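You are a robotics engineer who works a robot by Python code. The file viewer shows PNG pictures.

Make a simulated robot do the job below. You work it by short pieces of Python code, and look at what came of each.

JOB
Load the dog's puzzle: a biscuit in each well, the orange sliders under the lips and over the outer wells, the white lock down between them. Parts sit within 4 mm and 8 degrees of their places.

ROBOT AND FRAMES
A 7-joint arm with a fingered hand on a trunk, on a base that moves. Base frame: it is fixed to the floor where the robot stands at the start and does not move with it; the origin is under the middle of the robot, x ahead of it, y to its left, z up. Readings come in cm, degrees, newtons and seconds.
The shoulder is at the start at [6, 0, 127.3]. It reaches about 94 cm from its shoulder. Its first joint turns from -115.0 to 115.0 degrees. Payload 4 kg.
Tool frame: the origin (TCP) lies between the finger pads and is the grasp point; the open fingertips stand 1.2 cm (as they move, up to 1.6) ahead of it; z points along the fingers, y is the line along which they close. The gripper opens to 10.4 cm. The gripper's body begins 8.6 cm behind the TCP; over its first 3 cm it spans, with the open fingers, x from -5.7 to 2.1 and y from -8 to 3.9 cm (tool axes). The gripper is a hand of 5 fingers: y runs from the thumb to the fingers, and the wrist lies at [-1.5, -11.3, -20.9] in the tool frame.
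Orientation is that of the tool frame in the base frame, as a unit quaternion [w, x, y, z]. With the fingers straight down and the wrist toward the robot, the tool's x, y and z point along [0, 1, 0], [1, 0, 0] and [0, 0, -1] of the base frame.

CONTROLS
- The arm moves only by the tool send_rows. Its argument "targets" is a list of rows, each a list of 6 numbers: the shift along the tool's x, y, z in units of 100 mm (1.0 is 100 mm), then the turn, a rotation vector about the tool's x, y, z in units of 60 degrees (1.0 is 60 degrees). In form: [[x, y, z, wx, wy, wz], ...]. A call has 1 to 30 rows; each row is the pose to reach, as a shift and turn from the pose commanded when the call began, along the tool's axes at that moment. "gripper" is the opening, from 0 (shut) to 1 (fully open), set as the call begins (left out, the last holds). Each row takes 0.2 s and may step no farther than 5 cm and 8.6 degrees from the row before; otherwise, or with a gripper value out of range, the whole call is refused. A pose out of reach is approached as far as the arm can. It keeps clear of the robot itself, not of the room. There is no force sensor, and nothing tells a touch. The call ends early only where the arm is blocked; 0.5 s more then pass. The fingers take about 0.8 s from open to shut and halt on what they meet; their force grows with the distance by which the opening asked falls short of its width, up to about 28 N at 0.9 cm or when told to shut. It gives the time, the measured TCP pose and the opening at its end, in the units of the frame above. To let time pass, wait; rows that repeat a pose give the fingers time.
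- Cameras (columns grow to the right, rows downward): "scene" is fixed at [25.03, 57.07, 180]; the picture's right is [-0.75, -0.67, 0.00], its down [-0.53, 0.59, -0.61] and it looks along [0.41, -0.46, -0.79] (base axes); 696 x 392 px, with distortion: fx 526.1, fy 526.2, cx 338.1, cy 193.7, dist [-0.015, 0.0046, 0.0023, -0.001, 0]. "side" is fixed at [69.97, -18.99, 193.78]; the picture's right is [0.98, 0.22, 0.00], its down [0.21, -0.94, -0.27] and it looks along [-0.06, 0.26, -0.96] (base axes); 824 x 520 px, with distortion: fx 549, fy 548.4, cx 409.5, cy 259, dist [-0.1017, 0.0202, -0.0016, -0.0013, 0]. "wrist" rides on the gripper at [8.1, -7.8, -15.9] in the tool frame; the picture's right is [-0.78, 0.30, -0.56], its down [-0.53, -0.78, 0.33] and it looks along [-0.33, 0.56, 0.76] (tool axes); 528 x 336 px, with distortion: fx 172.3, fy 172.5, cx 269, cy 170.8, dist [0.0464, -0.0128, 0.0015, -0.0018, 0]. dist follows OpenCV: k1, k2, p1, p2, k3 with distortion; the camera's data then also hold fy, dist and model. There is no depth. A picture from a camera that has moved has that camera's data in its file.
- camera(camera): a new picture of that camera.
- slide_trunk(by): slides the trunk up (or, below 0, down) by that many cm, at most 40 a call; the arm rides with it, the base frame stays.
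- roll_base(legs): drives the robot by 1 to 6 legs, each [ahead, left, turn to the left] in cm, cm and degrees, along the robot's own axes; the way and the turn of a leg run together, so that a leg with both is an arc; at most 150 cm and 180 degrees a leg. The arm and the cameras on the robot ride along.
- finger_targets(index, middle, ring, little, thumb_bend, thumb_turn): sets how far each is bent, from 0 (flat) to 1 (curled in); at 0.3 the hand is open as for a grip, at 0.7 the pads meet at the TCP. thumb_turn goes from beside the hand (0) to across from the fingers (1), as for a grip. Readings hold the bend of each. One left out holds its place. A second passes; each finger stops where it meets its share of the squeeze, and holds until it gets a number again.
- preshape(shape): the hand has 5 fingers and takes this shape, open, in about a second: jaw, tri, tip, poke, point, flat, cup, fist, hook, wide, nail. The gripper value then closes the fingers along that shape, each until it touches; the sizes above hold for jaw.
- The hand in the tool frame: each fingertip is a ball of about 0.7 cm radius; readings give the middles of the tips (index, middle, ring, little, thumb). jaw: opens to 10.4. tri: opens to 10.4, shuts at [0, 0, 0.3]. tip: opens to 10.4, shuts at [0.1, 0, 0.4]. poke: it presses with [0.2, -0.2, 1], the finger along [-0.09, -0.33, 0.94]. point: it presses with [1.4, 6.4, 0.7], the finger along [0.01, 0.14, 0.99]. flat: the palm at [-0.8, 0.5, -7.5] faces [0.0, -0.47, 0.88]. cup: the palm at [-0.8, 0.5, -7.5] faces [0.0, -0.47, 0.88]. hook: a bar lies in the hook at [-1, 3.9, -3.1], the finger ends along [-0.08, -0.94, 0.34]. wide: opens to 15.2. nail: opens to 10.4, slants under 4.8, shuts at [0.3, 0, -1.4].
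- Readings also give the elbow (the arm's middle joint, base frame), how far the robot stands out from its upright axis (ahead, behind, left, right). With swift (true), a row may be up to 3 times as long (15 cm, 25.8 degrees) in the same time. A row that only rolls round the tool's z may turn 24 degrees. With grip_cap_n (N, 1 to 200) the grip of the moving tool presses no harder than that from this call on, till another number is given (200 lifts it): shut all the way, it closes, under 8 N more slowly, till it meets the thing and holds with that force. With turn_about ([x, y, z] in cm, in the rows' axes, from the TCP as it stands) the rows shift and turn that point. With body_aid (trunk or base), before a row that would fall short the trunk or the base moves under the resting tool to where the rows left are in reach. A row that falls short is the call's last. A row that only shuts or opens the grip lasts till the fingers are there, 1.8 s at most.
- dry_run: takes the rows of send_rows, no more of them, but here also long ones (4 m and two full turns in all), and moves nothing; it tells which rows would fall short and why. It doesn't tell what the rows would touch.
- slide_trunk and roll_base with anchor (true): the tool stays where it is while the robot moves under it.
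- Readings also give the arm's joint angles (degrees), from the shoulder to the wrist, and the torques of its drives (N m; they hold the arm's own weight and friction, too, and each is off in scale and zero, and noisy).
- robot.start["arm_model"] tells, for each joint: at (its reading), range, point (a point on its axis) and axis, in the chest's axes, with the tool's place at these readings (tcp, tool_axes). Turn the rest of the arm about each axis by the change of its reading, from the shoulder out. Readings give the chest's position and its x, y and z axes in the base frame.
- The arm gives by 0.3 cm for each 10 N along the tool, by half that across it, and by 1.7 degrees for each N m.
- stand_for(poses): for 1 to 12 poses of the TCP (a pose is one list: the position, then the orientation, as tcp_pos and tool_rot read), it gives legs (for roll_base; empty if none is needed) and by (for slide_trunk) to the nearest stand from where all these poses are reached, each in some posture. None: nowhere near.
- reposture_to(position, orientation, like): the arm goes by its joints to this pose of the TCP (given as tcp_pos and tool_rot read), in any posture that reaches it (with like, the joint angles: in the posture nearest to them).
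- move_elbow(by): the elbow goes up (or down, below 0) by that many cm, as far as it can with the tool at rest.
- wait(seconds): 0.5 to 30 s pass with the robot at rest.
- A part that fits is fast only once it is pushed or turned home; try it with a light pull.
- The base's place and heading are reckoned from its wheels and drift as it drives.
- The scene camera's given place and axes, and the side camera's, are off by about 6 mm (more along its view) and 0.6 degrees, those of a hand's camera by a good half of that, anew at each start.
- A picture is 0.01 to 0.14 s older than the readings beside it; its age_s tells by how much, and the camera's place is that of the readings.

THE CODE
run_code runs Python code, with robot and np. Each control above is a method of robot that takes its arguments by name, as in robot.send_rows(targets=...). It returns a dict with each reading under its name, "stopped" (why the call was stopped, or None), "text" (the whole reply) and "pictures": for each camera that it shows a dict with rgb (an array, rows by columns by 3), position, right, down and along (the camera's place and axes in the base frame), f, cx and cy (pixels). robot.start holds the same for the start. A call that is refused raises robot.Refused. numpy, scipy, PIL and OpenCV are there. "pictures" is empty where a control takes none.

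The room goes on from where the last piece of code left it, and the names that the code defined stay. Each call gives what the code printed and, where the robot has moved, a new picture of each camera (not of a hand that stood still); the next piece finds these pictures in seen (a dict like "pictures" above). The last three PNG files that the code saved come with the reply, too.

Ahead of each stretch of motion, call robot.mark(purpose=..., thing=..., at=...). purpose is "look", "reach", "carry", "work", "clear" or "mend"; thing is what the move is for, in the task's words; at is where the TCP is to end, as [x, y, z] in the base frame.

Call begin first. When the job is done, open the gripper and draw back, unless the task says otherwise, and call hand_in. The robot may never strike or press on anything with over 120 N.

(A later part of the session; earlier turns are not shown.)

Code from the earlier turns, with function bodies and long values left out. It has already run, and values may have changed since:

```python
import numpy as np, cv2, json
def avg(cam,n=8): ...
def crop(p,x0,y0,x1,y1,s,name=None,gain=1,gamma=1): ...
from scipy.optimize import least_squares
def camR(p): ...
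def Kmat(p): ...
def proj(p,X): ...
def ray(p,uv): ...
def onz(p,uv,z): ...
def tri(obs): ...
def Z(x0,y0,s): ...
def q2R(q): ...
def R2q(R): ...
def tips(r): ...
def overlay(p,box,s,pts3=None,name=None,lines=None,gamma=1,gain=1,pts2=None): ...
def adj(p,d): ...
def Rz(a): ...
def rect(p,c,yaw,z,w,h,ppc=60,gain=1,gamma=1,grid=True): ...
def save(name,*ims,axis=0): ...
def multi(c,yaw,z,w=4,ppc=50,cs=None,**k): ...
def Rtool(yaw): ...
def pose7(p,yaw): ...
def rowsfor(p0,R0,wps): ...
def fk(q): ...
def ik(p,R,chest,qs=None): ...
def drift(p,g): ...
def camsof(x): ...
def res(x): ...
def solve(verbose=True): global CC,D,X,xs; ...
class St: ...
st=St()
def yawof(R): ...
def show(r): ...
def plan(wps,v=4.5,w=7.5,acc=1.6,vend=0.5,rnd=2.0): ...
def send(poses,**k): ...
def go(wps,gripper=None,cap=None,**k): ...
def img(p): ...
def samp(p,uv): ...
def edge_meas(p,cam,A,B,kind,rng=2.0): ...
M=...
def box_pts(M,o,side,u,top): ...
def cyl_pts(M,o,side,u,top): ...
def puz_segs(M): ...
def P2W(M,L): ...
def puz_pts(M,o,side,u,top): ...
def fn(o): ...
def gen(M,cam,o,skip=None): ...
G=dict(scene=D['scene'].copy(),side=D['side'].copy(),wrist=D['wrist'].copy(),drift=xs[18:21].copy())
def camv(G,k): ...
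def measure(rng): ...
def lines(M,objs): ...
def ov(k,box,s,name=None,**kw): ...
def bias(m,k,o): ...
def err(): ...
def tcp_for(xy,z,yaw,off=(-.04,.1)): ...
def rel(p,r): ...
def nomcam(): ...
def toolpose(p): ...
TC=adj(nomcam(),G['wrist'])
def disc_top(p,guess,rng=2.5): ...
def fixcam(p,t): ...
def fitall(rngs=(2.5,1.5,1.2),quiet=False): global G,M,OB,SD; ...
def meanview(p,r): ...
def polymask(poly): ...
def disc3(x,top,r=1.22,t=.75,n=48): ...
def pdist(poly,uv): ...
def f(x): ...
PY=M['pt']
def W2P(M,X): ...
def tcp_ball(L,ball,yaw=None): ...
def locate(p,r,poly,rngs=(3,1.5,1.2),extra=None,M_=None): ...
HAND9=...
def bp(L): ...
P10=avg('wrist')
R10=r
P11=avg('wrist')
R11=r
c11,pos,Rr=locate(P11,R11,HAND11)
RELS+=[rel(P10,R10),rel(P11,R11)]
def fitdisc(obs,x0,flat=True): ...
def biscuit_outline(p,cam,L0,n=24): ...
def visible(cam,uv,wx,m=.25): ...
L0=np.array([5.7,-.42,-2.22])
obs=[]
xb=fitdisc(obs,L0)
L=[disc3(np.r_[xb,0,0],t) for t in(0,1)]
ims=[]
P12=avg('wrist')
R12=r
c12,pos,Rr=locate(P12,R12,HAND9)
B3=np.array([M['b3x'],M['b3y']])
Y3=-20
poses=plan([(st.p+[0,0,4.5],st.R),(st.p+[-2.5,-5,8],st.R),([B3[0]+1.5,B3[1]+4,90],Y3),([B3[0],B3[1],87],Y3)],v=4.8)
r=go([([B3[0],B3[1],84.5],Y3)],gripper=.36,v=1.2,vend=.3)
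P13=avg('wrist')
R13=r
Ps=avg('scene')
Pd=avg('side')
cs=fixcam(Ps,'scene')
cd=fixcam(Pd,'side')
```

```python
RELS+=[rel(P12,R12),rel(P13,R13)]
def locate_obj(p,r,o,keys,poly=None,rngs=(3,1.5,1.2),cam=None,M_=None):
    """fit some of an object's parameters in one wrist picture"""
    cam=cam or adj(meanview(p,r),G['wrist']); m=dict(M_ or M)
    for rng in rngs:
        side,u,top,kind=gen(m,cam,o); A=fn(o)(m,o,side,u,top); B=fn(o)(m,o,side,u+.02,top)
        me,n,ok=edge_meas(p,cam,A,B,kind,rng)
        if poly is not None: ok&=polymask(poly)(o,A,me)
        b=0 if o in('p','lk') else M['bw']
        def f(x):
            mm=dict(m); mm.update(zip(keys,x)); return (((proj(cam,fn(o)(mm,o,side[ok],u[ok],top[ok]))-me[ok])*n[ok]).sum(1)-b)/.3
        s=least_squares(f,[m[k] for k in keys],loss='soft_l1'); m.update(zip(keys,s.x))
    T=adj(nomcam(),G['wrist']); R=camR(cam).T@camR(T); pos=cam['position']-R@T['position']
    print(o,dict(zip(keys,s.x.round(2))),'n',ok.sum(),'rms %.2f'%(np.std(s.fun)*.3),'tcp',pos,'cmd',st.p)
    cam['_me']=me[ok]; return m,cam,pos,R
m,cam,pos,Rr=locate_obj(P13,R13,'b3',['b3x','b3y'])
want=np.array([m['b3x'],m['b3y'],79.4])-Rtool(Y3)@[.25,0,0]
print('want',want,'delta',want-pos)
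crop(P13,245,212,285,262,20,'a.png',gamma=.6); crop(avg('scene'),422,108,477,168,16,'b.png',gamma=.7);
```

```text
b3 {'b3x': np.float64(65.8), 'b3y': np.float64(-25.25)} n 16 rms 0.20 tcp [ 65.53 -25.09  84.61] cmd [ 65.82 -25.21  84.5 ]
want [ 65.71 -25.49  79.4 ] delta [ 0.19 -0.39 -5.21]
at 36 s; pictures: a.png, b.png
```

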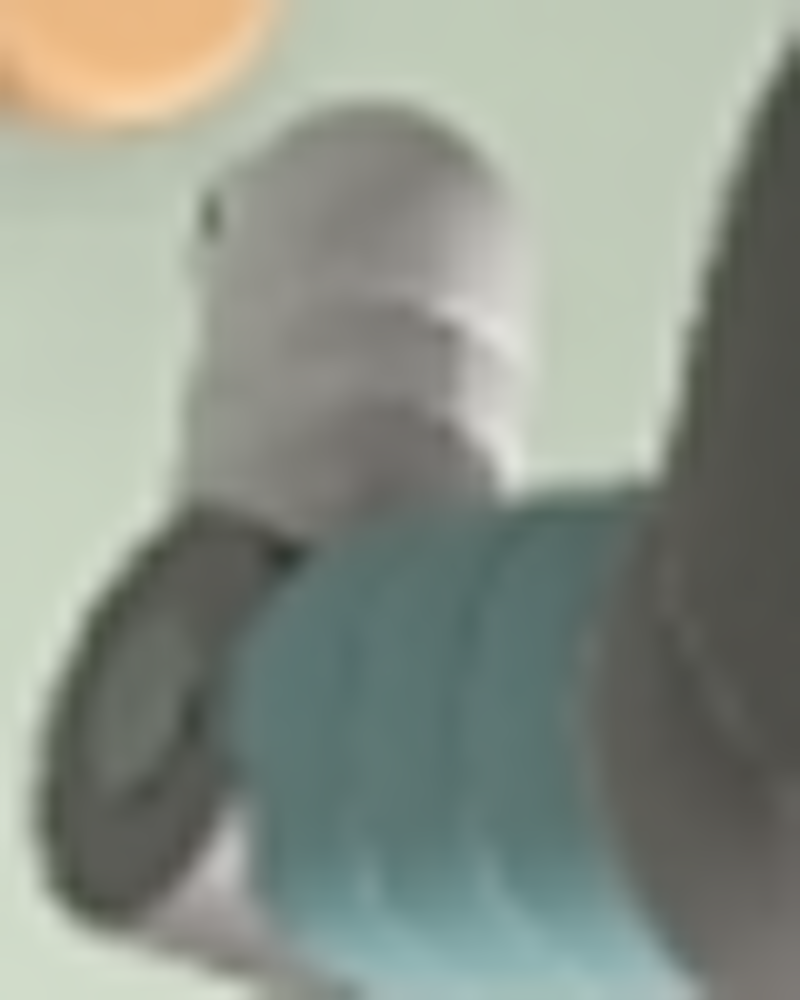

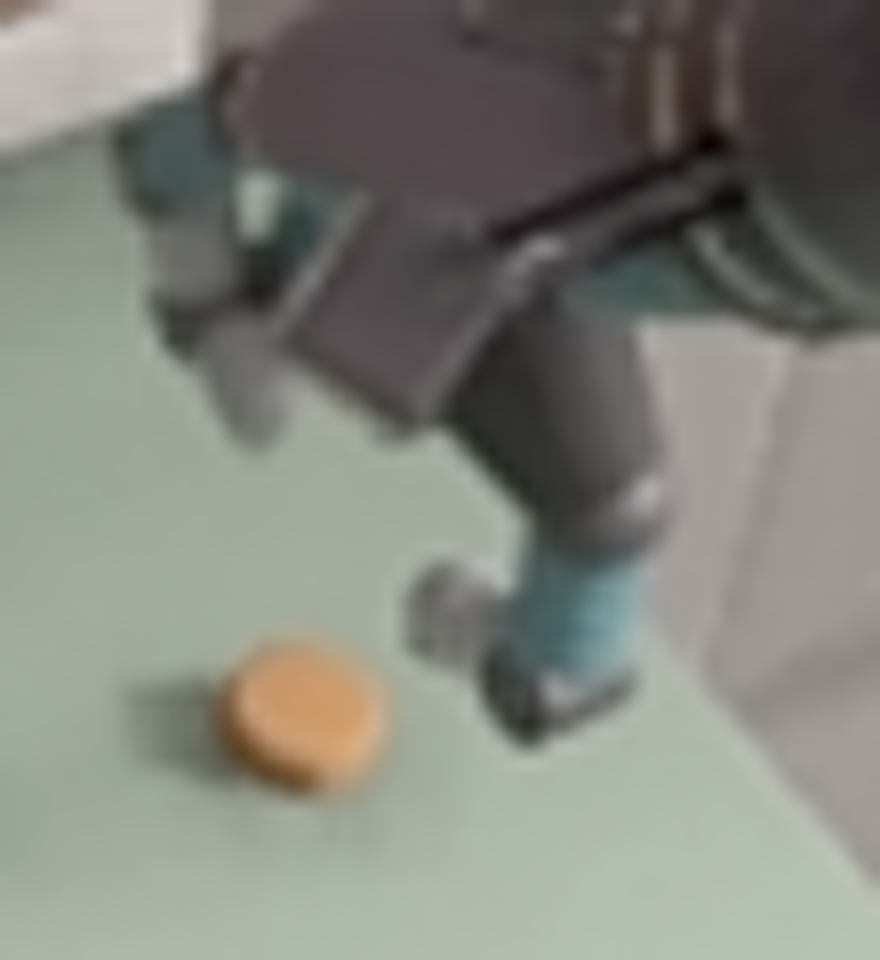

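```python
t=st.p+(want-pos)+[0,0,-.05]
r=go([(t+[0,0,2.5],Y3),(t,Y3)],v=1.6,vend=.25,rnd=.8)
P14=avg('wrist'); R14=r
m,cam,pos,Rr=locate_obj(P14,R14,'b3',['b3x','b3y'],M_=m)
print('disc in tool',Rr.T@(np.array([m['b3x'],m['b3y'],80.55])-pos))
overlay(cam,(235,150,315,250),10,tips(r),'a.png',gamma=.8,lines=lines(m,['b3']));
```

```text
t 37.0 stopped None tcp [65.94, -25.43, 79.37] yaw -20.11 tilt [-0.23  0.12] err [-0.07  0.17  0.13] gap 3.71 bend [0.66, 0.93, 0.95, 0.96, 0.45, 1.0]
 tips [[0.26, 2.55, -1.3], [-0.83, -0.38, -4.76], [-2.51, -0.66, -5.45], [-3.7, -0.82, -6.21], [0.16, -2.64, -1.49]] 
 q [85.3, 93.7, 43.3, 70.5, -78.7, 8.2, 4.2] tau [-0.17, -18.52, 5.19, -0.22, -0.09, -0.66, -0.19] chest [22.39, 19.87, 127.38] elbow [31.19, -14.49, 124.89]
b3 {'b3x': np.float64(65.86), 'b3y': np.float64(-25.12)} n 15 rms 0.11 tcp [ 65.87 -25.49  79.43] cmd [ 66.01 -25.6   79.24]
disc in tool [ 0.34 -0.13 -1.12]
at 37 s; pictures: scene, wrist, side, a.png
```

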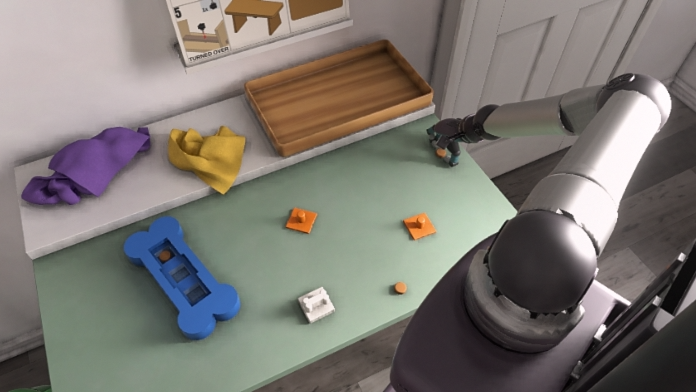

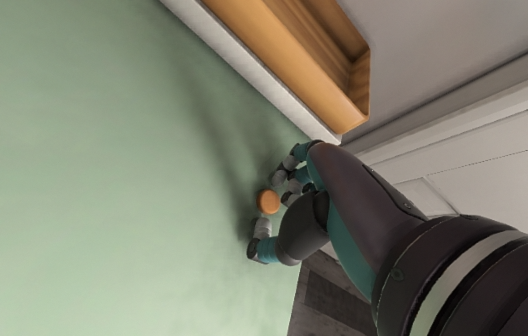

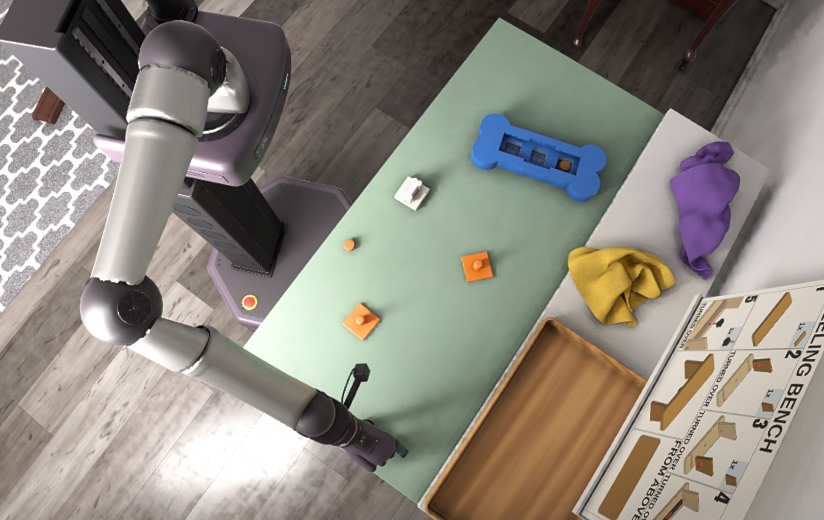

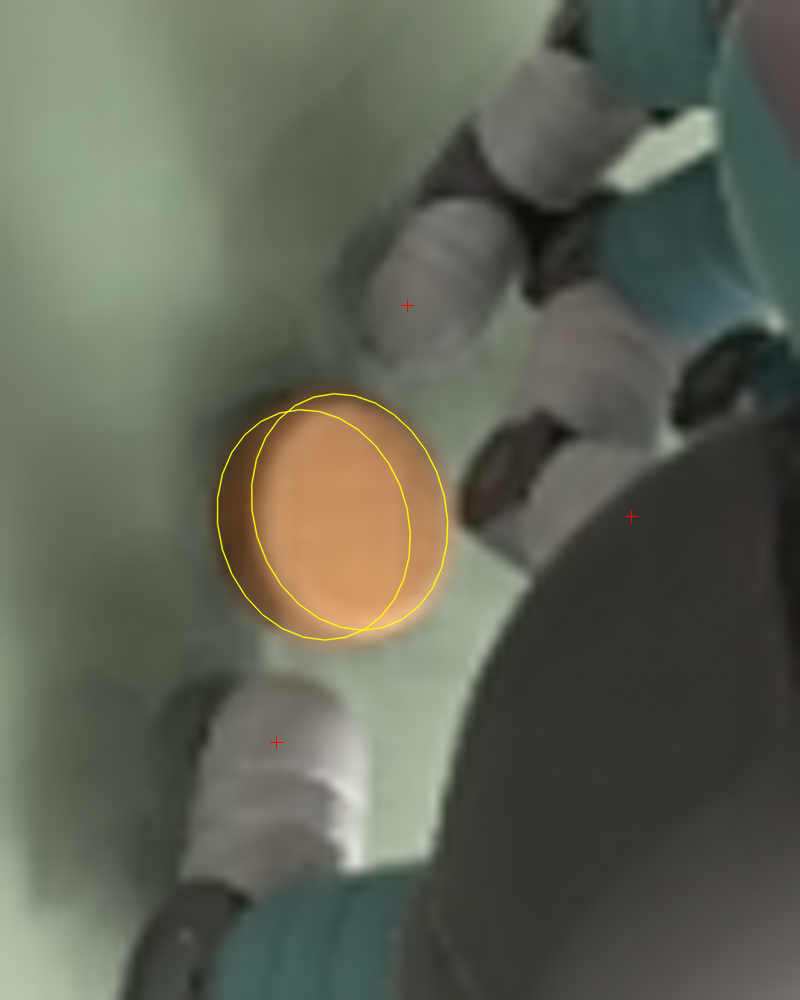

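```python
r=send([(st.p+Rtool(Y3)@[.06,-.04,.3],st.R)])
P15=avg('wrist',4); R15=r
m,cam,pos,Rr=locate_obj(P15,R15,'b3',['b3x','b3y'],M_=m)
print('disc in tool',Rr.T@(np.array([m['b3x'],m['b3y'],80.55])-pos))
overlay(cam,(235,150,315,250),10,tips(r),'a.png',gamma=.8,lines=lines(m,['b3']));
```

```text
t 37.5 stopped None tcp [65.9, -25.44, 79.34] yaw -20.11 tilt [ 0.04 -0.25] err [-0.09  0.09  0.4 ] gap 3.81 bend [0.67, 0.93, 0.95, 0.96, 0.45, 1.0]
 tips [[0.26, 2.55, -1.3], [-0.83, -0.38, -4.76], [-2.51, -0.66, -5.45], [-3.7, -0.82, -6.21], [0.16, -2.64, -1.49]] 
 q [85.2, 93.8, 43.1, 70.4, -78.8, 7.8, 4.3] tau [0.41, -17.34, 3.11, -0.4, -0.15, -0.04, -0.29] chest [22.38, 19.89, 127.39] elbow [31.24, -14.81, 124.87]
b3 {'b3x': np.float64(65.87), 'b3y': np.float64(-25.06)} n 15 rms 0.18 tcp [ 65.92 -25.49  79.27] cmd [ 65.99 -25.53  78.94]
disc in tool [ 0.38 -0.19 -1.28]
at 38 s; pictures: scene, wrist, side, a.png
```

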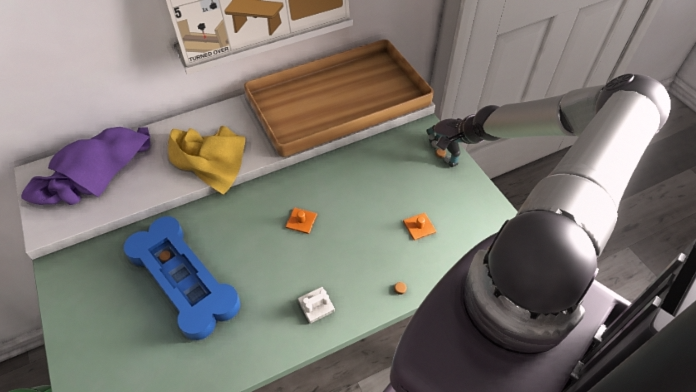

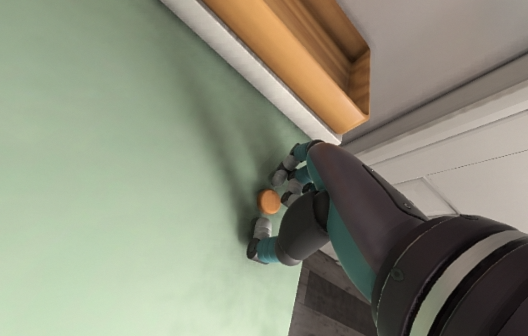

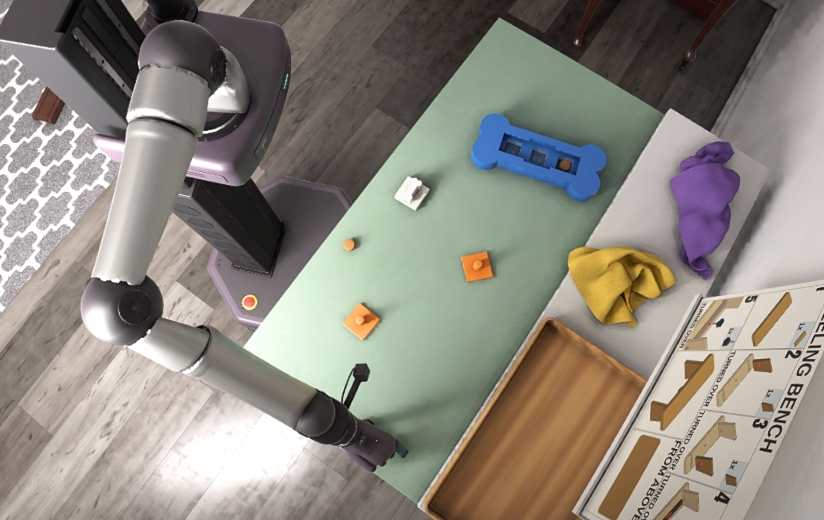

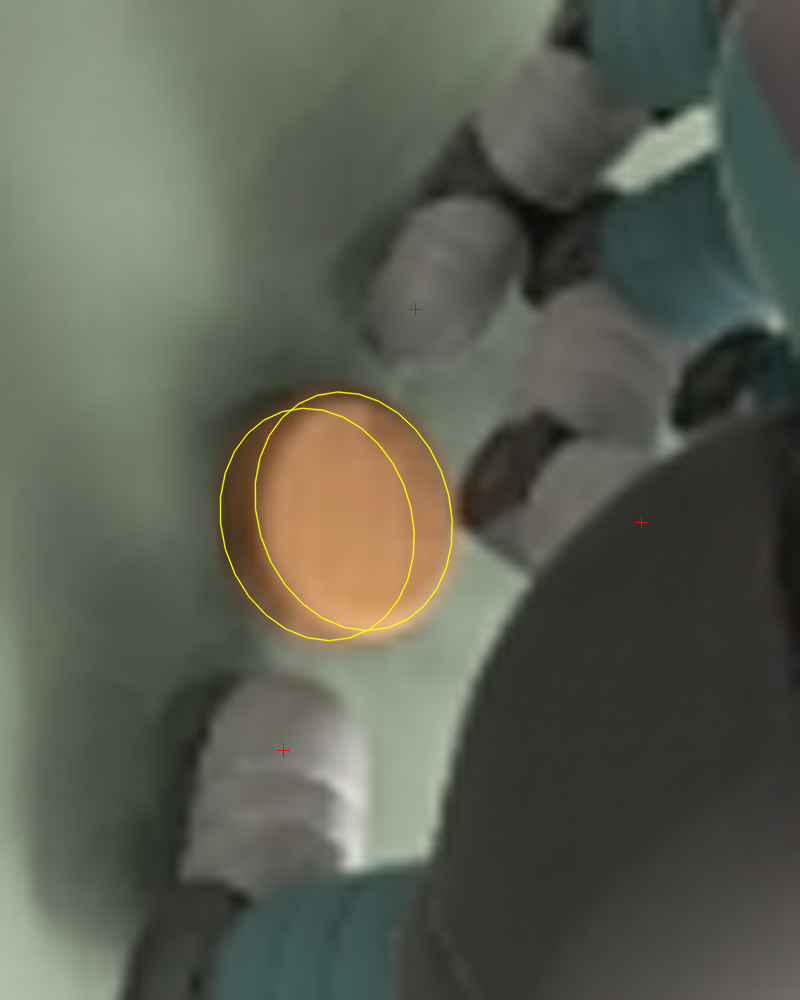

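```python
r=send([(st.p,st.R)],gripper=0.0,grip_cap_n=5)
P16=avg('wrist',4); R16=r
robot.mark(purpose='carry',thing='second biscuit to the near well',at=[float(v) for v in P2W(M,[-5.97,0,-1.3])])
p=st.p.copy()
r=send([(p+[0,0,h],st.R) for h in(.6,1.4,2.2)])
P17=avg('wrist',6); R17=r
save('a.png',*[overlay(TC|{'f32':q['f32']},(240,165,300,240),10,np.array(rr['fingertips']),gamma=.7) for q,rr in((P16,R16),(P17,R17))],axis=1)
crop(avg('scene'),422,108,477,168,16,'b.png',gamma=.7);
```

```text
t 38.4 stopped None tcp [65.89, -25.45, 79.3] yaw -20.11 tilt [-0.03 -0.16] err [-0.1   0.08  0.36] gap 2.75 bend [0.72, 0.93, 0.95, 0.96, 0.5, 1.0]
 tips [[0.28, 1.72, -1.44], [-0.83, -0.38, -4.76], [-2.51, -0.66, -5.45], [-3.7, -0.82, -6.21], [0.22, -2.41, -1.46]] 
 q [85.2, 93.8, 43.1, 70.4, -78.8, 7.8, 4.3] tau [0.41, -17.15, 3.59, 0.03, -0.07, -0.04, -0.2] chest [22.39, 19.88, 127.38] elbow [31.24, -14.81, 124.87]
t 39.8 stopped None tcp [65.69, -25.27, 81.24] yaw -20.20 tilt [-0.23  0.12] err [-0.3   0.26  0.1 ] gap 1.97 bend [0.73, 0.98, 0.99, 1.0, 0.5, 1.0]
 tips [[0.33, 1.37, -1.44], [-0.87, -0.44, -5.46], [-2.51, -0.7, -6.14], [-3.62, -0.82, -6.73], [0.21, -2.04, -1.52]] 
 q [85.2, 90.3, 42.0, 73.3, -78.3, 7.7, 6.3] tau [0.86, -19.56, 5.24, -0.99, 0.02, -0.49, -0.22] chest [22.4, 19.87, 127.38] elbow [31.42, -14.89, 127.28]
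at 40 s; pictures: scene, wrist, side, a.png, b.png
```

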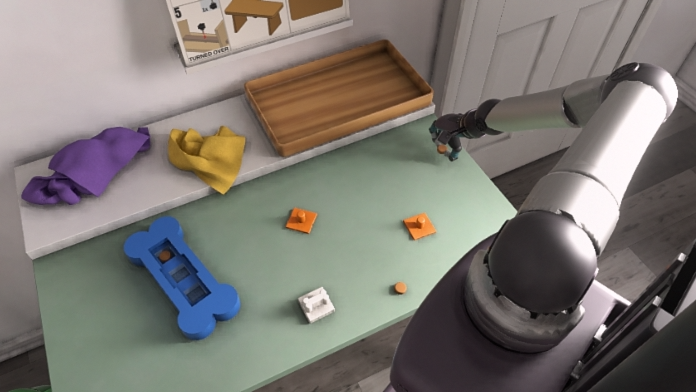

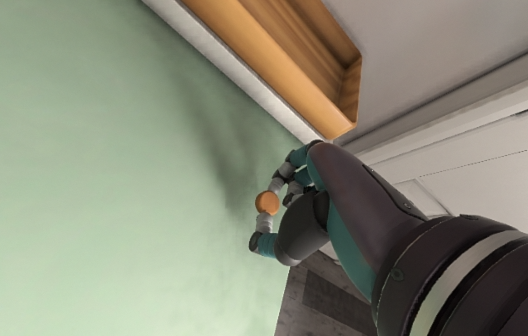

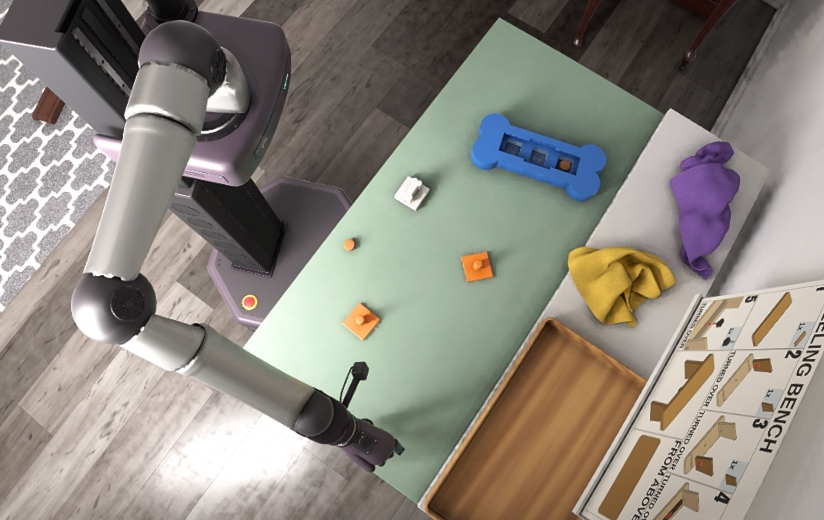

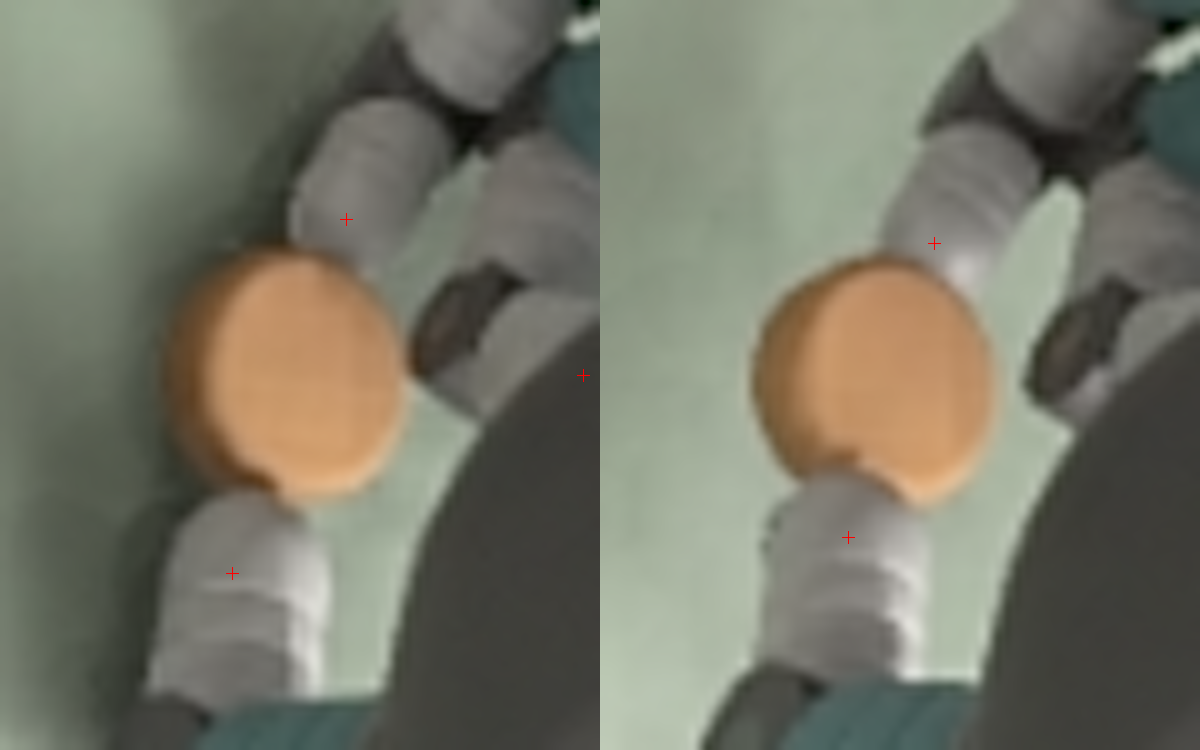

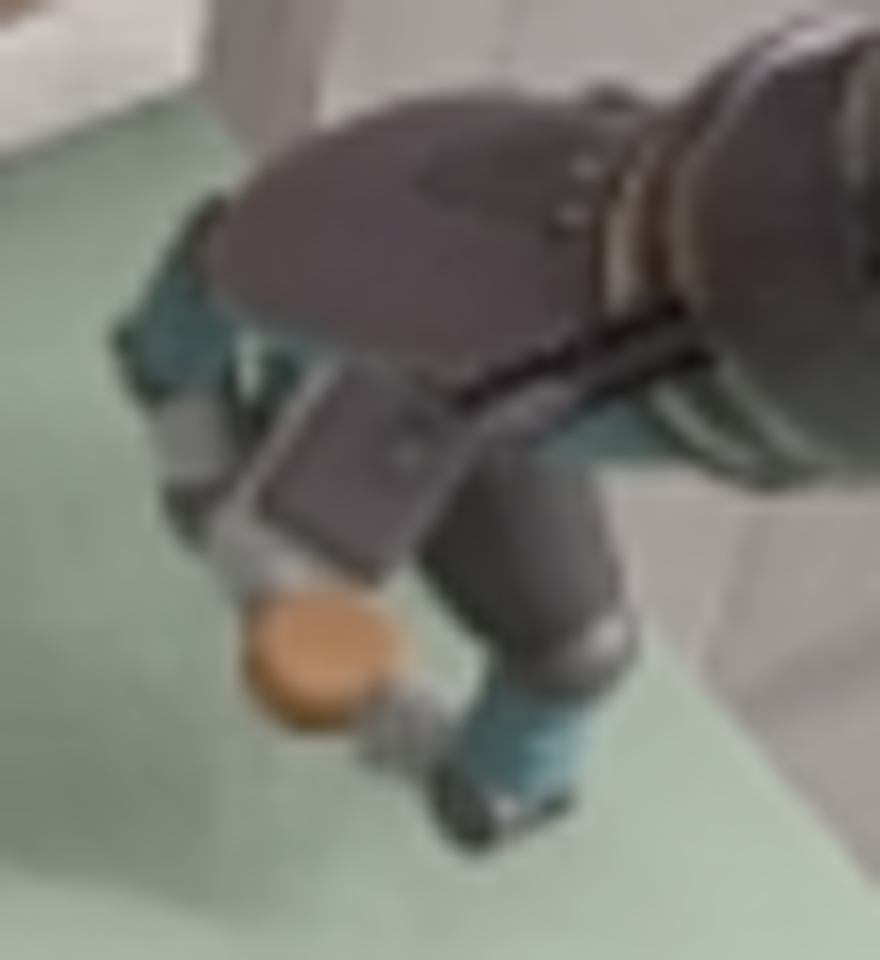

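```python
def ocen(p,box=(245,180,295,225)):
    x0,y0,x1,y1=box; a=img(p)[y0:y1,x0:x1]; w=np.clip(((a[...,0]-a[...,1])/(a[...,0]+a[...,1]+20)-.04)/.08,0,1)
    ys,xs_=np.mgrid[y0:y1,x0:x1]; return np.array([(w*xs_).sum()/w.sum(),(w*ys).sum()/w.sum(),w.sum()])
print(ocen(P17))
r=robot.wait(seconds=1.0); st.r=r; show(r)
P18=avg('wrist',6); R18=r; print(ocen(P18))
save('a.png',*[np.array(crop(q,240,165,300,240,10,gamma=.7)) for q in(P17,P18)],axis=1)
```

```text
[267.37 202.5  458.6 ]
t 40.8 stopped None tcp [65.7, -25.28, 81.24] yaw -20.20 tilt [-0.23  0.12] err [-0.29  0.25  0.1 ] gap 1.97 bend [0.73, 1.0, 1.0, 1.0, 0.5, 1.0]
 tips [[0.33, 1.37, -1.44], [-0.97, -0.25, -5.74], [-2.47, -0.51, -6.34], [-3.76, -0.62, -6.95], [0.21, -2.04, -1.52]] 
 q [85.2, 90.3, 42.1, 73.3, -78.3, 7.7, 6.2] tau [0.65, -19.36, 5.49, -0.78, -0.05, -0.68, -0.17] chest [22.4, 19.87, 127.38] elbow [31.42, -14.89, 127.28]
[267.37 202.5  457.95]
at 41 s; pictures: scene, wrist, side, a.png
```

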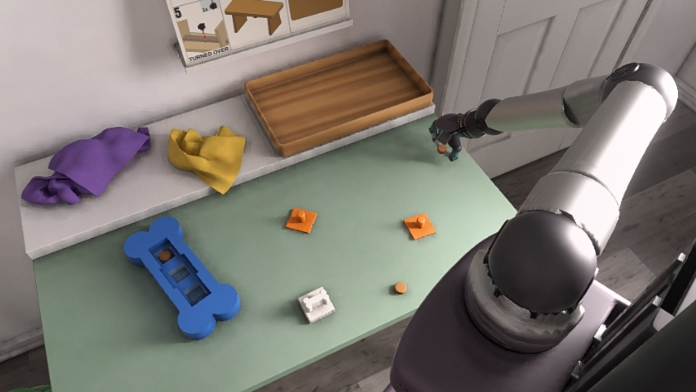

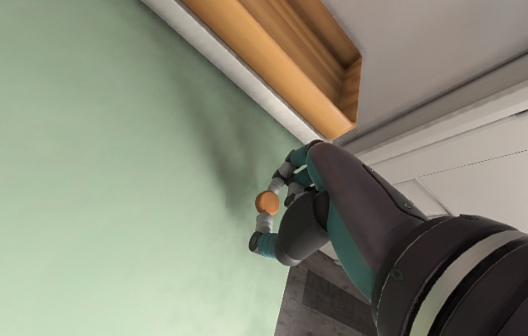

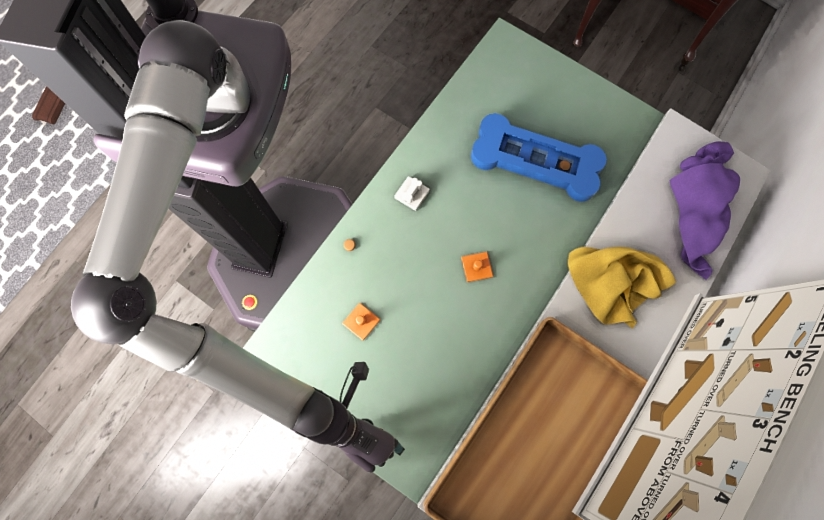

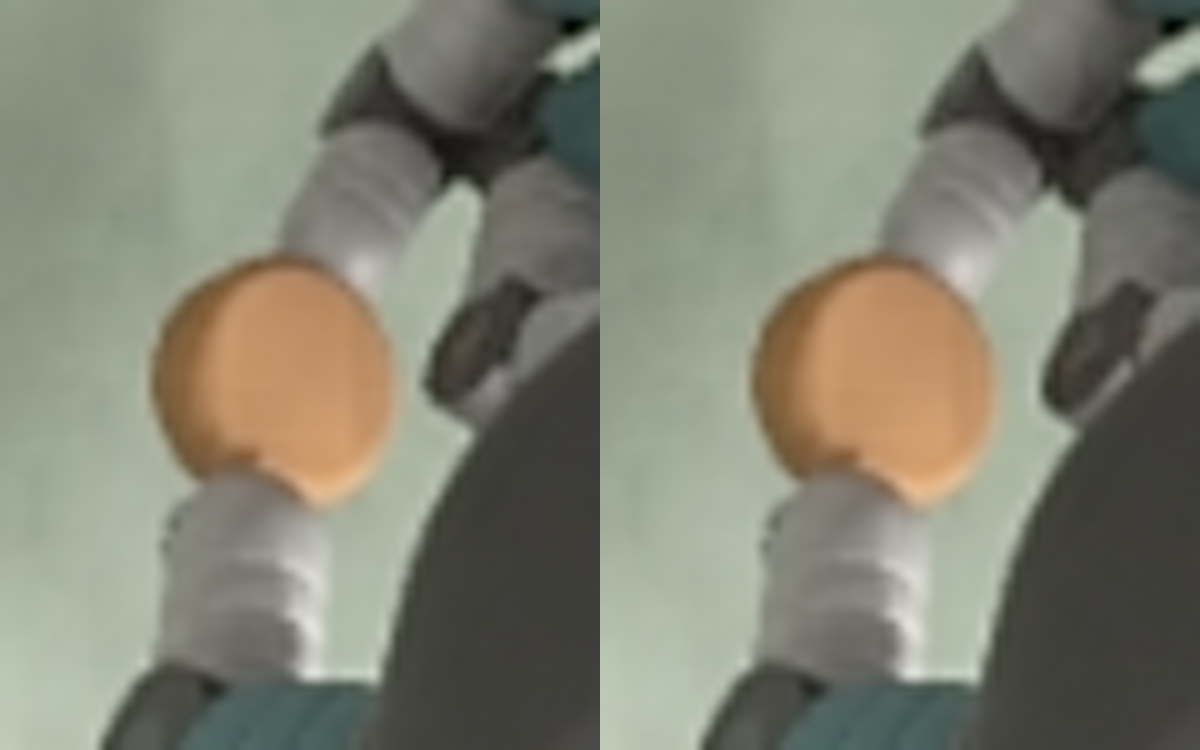

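```python
TC=adj(nomcam(),G['wrist'])
def onx(uv,x): d=ray(TC,uv)[0]; return TC['position']+d*(x-TC['position'][0])/d[0]
zz=Z(215,150,10)
print('thumb IP cap (open 3.7)',onx(zz(372,980),1.1),'index DIP cap',onx(zz(655,165),1.05), 'index PIP cap',onx(zz(770,25),1.15))
crop(P18,235,140,320,270,8,'a.png',gamma=.6)
uv=np.array([267.4,202.5]); d=ray(TC,uv)[0]
for z in(-1.0,-1.15,-1.3): print(TC['position']+d*(z-TC['position'][2])/d[2])
```

```text
thumb IP cap (open 3.7) [ 1.1  -5.12 -2.7 ] index DIP cap [ 1.05  3.53 -2.62] index PIP cap [ 1.15  4.63 -4.27]
[ 0.23 -0.19 -1.  ]
[ 0.31 -0.27 -1.15]
[ 0.38 -0.34 -1.3 ]
at 41 s; pictures: a.png
```

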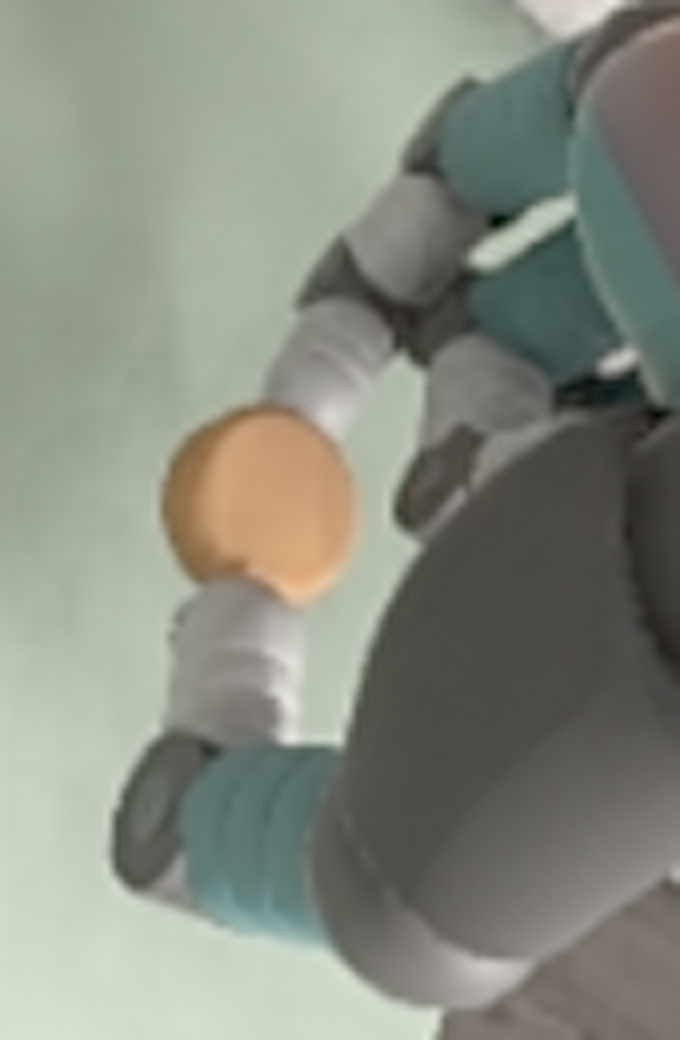

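```python
DISC=np.array([.31,-.28,-1.15])
def tcp_disc(wx,z,wy=0):
    t=P2W(M,[wx,wy,z]); return t-Rtool(PY)@[DISC[0],DISC[1],0]
robot.mark(purpose='carry',thing='second biscuit to the middle well',at=[float(v) for v in tcp_disc(0,-1.45)])
h=tcp_disc(0,.9)
poses=plan([(st.p+[.5,1.5,4.8],Y3),(h+[-1,-4,2],PY),(h,PY)],v=4.2,acc=1.2)
print(len(poses),robot.dry_run(targets=rowsfor(st.p,st.R,poses))['text'])
r=send(poses)
P19=avg('wrist'); R19=r; print(ocen(P19))
HANDN=[(250,192),(262,180),(275,160),(300,130),(528,200),(528,336),(370,336),(330,250),(300,270),(244,266),(244,232),(252,215)]
def notb(side,A,me): return ~((side>=16)&(side<20))
c19,pos,Rr=locate(P19,R19,HANDN,extra=notb)
print('disc in puzzle',W2P(M,pos+Rr@DISC))
overlay(c19,(170,90,330,336),5,None,'a.png',lines=lines(M,['p']),pts2=c19['_me'],gamma=.7);
```

```text
21 every row is in reach
fingertips at the last pose, as now bent (base frame): [[87.8, 40.6, 86.0], [86.0, 39.6, 90.3], [85.6, 38.0, 91.0], [85.4, 36.8, 91.5], [84.3, 40.9, 86.1]]
t 46.3 stopped None tcp [86.41, 40.51, 84.58] yaw -6.81 tilt [-0.24  0.1 ] err [-0.11  0.2   0.05] gap 2.02 bend [0.73, 1.0, 1.0, 1.0, 0.5, 1.0]
 tips [[0.33, 1.37, -1.44], [-0.97, -0.25, -5.74], [-2.47, -0.51, -6.34], [-3.76, -0.62, -6.95], [0.21, -2.04, -1.52]] 
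 q [-40.9, 78.9, -26.7, 76.5, 39.4, -0.8, 9.1] tau [0.8, -20.53, -3.52, -2.27, -0.17, -0.77, -0.14] chest [22.62, 20.3, 127.26] elbow [54.49, 42.51, 134.02]
[267.75 202.86 488.12]
locate n 50 rms 0.20 d [-0.14  0.07  0.1 ] [-0.02 -0.02  0.05] tcp [86.35 40.52 84.39] in puzzle [ 0.09 -0.12  0.76] yaw -0.25 tilt [-0.2   0.12]
disc in puzzle [-0.18  0.19  1.91]
at 46 s; pictures: scene, wrist, side, a.png
```

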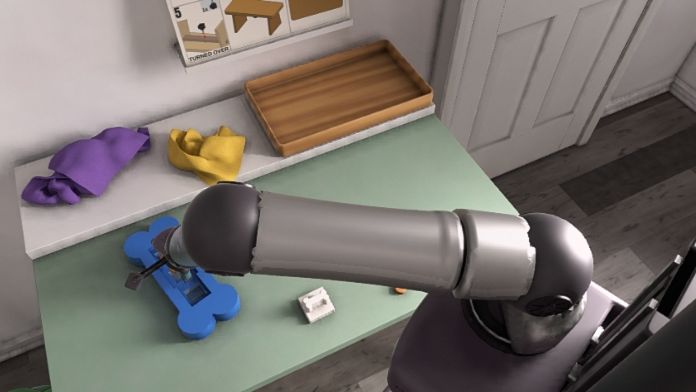

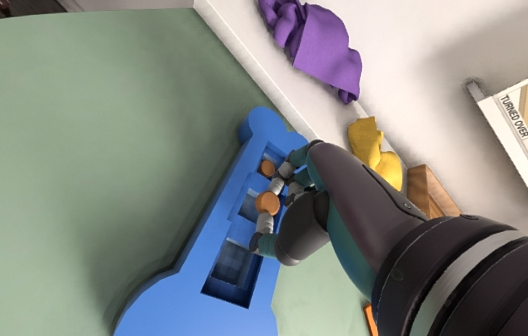

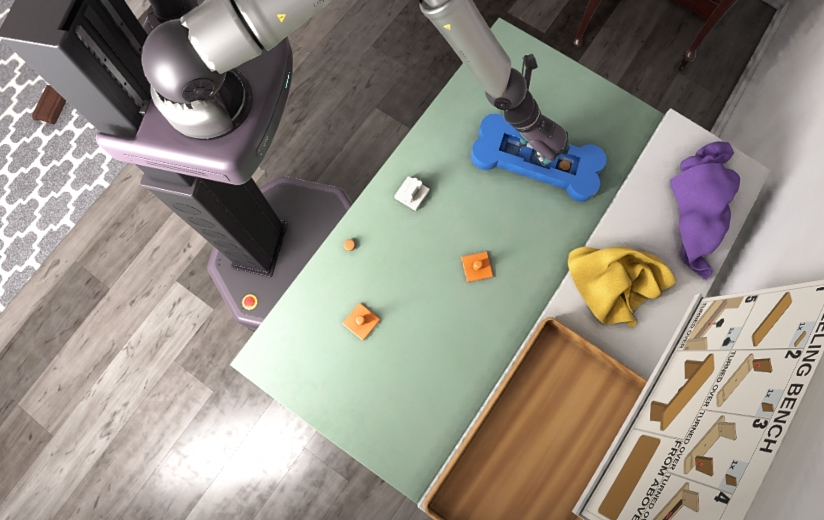

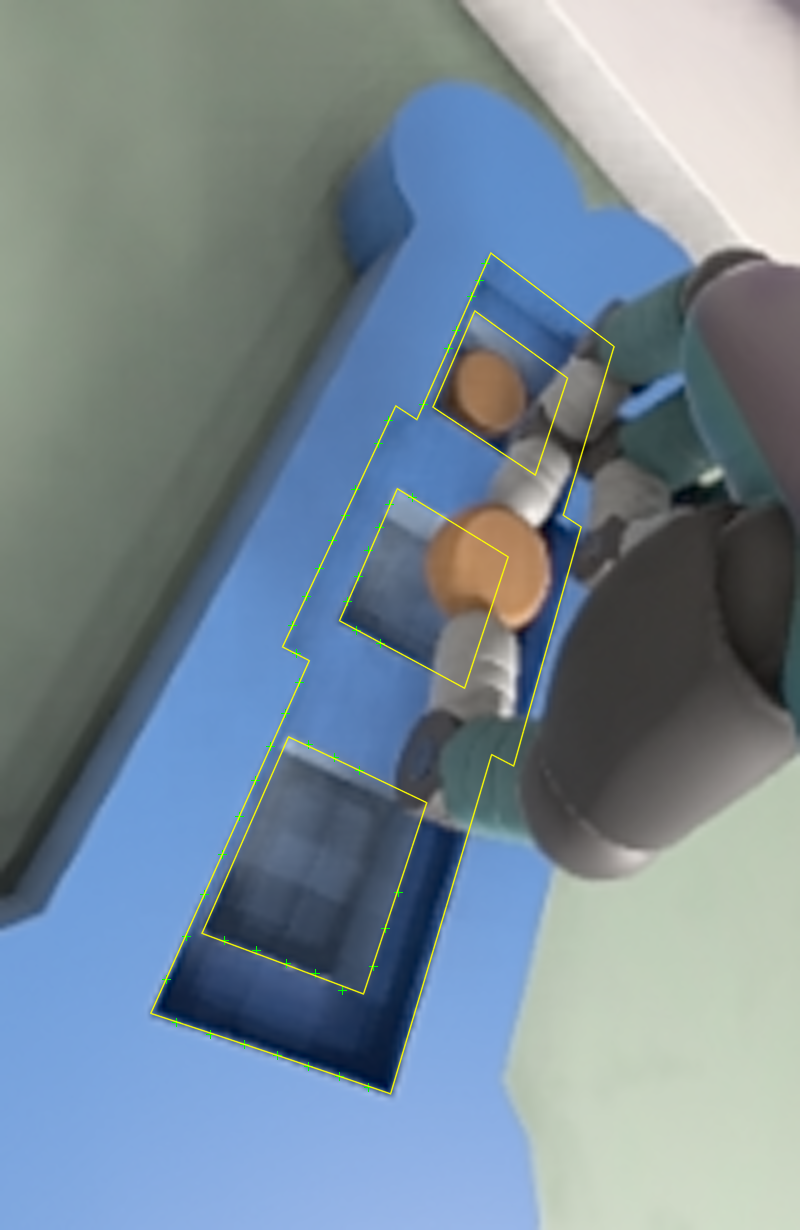

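```python
def pv(v): return Rz(M['pt'])@np.array(v,float)
t=st.p+pv([.18,-.19,-2.2])
r=go([(t+[0,0,1.2],PY),(t,PY)],v=1.0,vend=.25,rnd=.5)
P20=avg('wrist',6); R20=r; print(ocen(P20))
c20,pos,Rr=locate(P20,R20,HANDN,extra=notb)
print('disc in puzzle',W2P(M,pos+Rr@DISC))
overlay(c20,(220,140,320,270),8,None,'a.png',lines=lines(M,['p']),gamma=.7);
```

```text
t 47.3 stopped None tcp [86.62, 40.26, 82.34] yaw -6.81 tilt [-0.15  0.17] err [-0.05  0.16  0.01] gap 2.02 bend [0.73, 1.0, 1.0, 1.0, 0.5, 1.0]
 tips [[0.33, 1.37, -1.44], [-0.97, -0.25, -5.74], [-2.47, -0.51, -6.34], [-3.76, -0.62, -6.95], [0.21, -2.04, -1.52]] 
 q [-39.9, 82.0, -26.1, 73.9, 39.5, -1.6, 9.4] tau [0.4, -20.1, -3.93, -2.54, -0.02, -0.79, -0.18] chest [22.62, 20.31, 127.26] elbow [55.04, 42.56, 132.31]
[268.1  202.87 491.02]
locate n 47 rms 0.33 d [-0.05  0.12  0.1 ] [-0.06  0.    0.01] tcp [86.58 40.19 82.25] in puzzle [ 0.36 -0.42 -1.39] yaw -0.17 tilt [-0.2   0.14]
disc in puzzle [ 0.09 -0.11 -0.23]
at 47 s; pictures: scene, wrist, side, a.png
```

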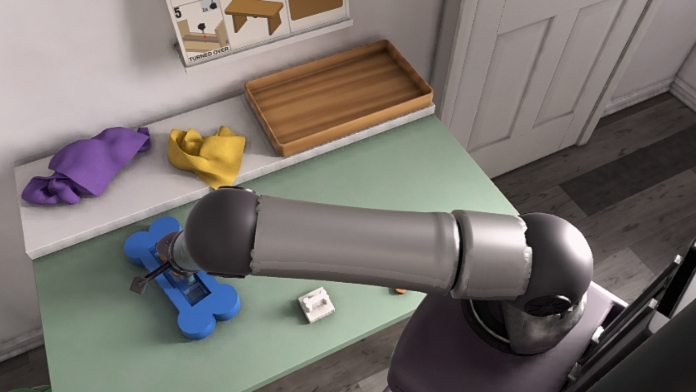

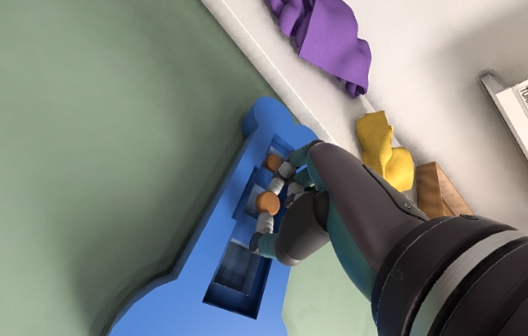

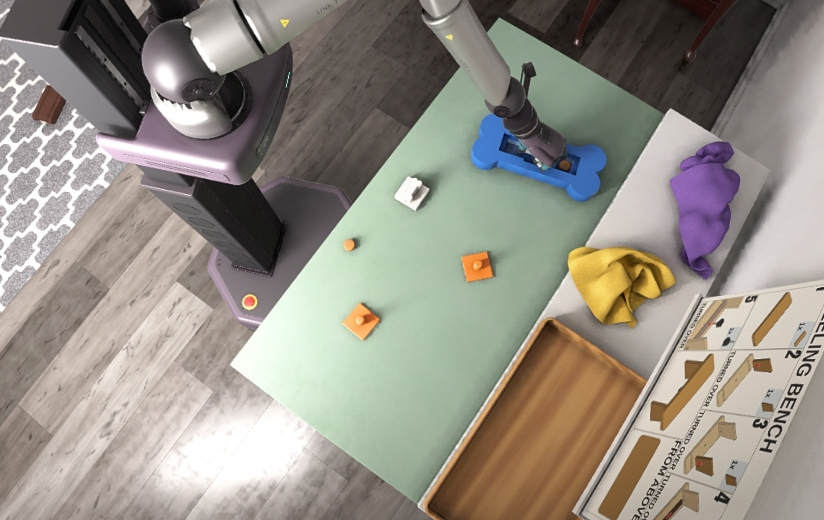

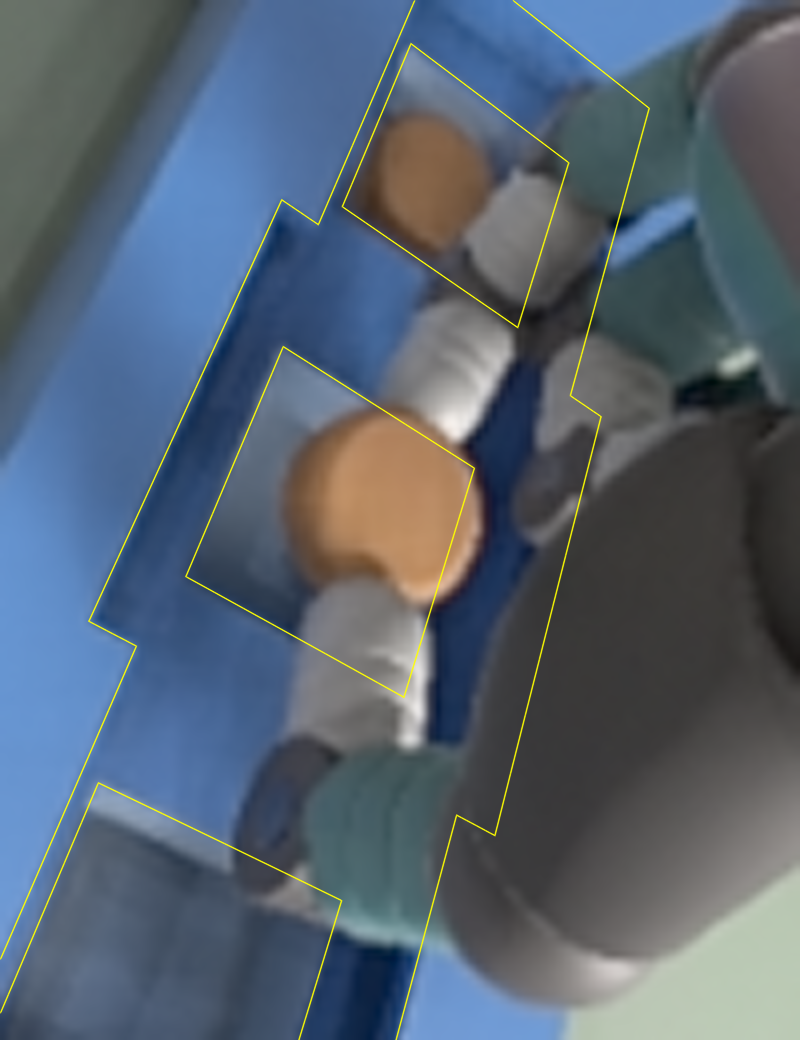

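```python
robot.mark(purpose='clear',thing='second biscuit',at=[float(v) for v in st.p])
r=send([(st.p,st.R)],gripper=.35)
P21=avg('wrist',6); R21=r
c21,pos,Rr=locate(P21,R21,HANDN,extra=notb)
overlay(c21,(230,165,300,245),12,None,'a.png',lines=lines(M,['p'])+[disc3(np.r_[0,0,-2.15,0,0],t) for t in(0,1)],gamma=.7);
```

```text
t 48.8 stopped None tcp [86.6, 40.26, 82.32] yaw -6.81 tilt [-0.15  0.17] err [-0.07  0.16 -0.01] gap 3.63 bend [0.67, 0.93, 0.96, 0.97, 0.46, 1.0]
 tips [[0.34, 2.54, -1.36], [-0.89, -0.41, -4.68], [-2.51, -0.73, -5.67], [-3.65, -0.82, -6.3], [0.18, -2.63, -1.53]] 
 q [-39.9, 82.0, -26.1, 73.9, 39.5, -1.6, 9.4] tau [0.28, -20.37, -4.06, -2.46, -0.05, -0.64, -0.24] chest [22.61, 20.31, 127.26] elbow [55.04, 42.56, 132.31]
locate n 49 rms 0.32 d [-0.07  0.14  0.12] [-0.06 -0.01  0.01] tcp [86.56 40.19 82.19] in puzzle [ 0.34 -0.42 -1.44] yaw -0.17 tilt [-0.21  0.15]
at 49 s; pictures: scene, wrist, side, a.png
```

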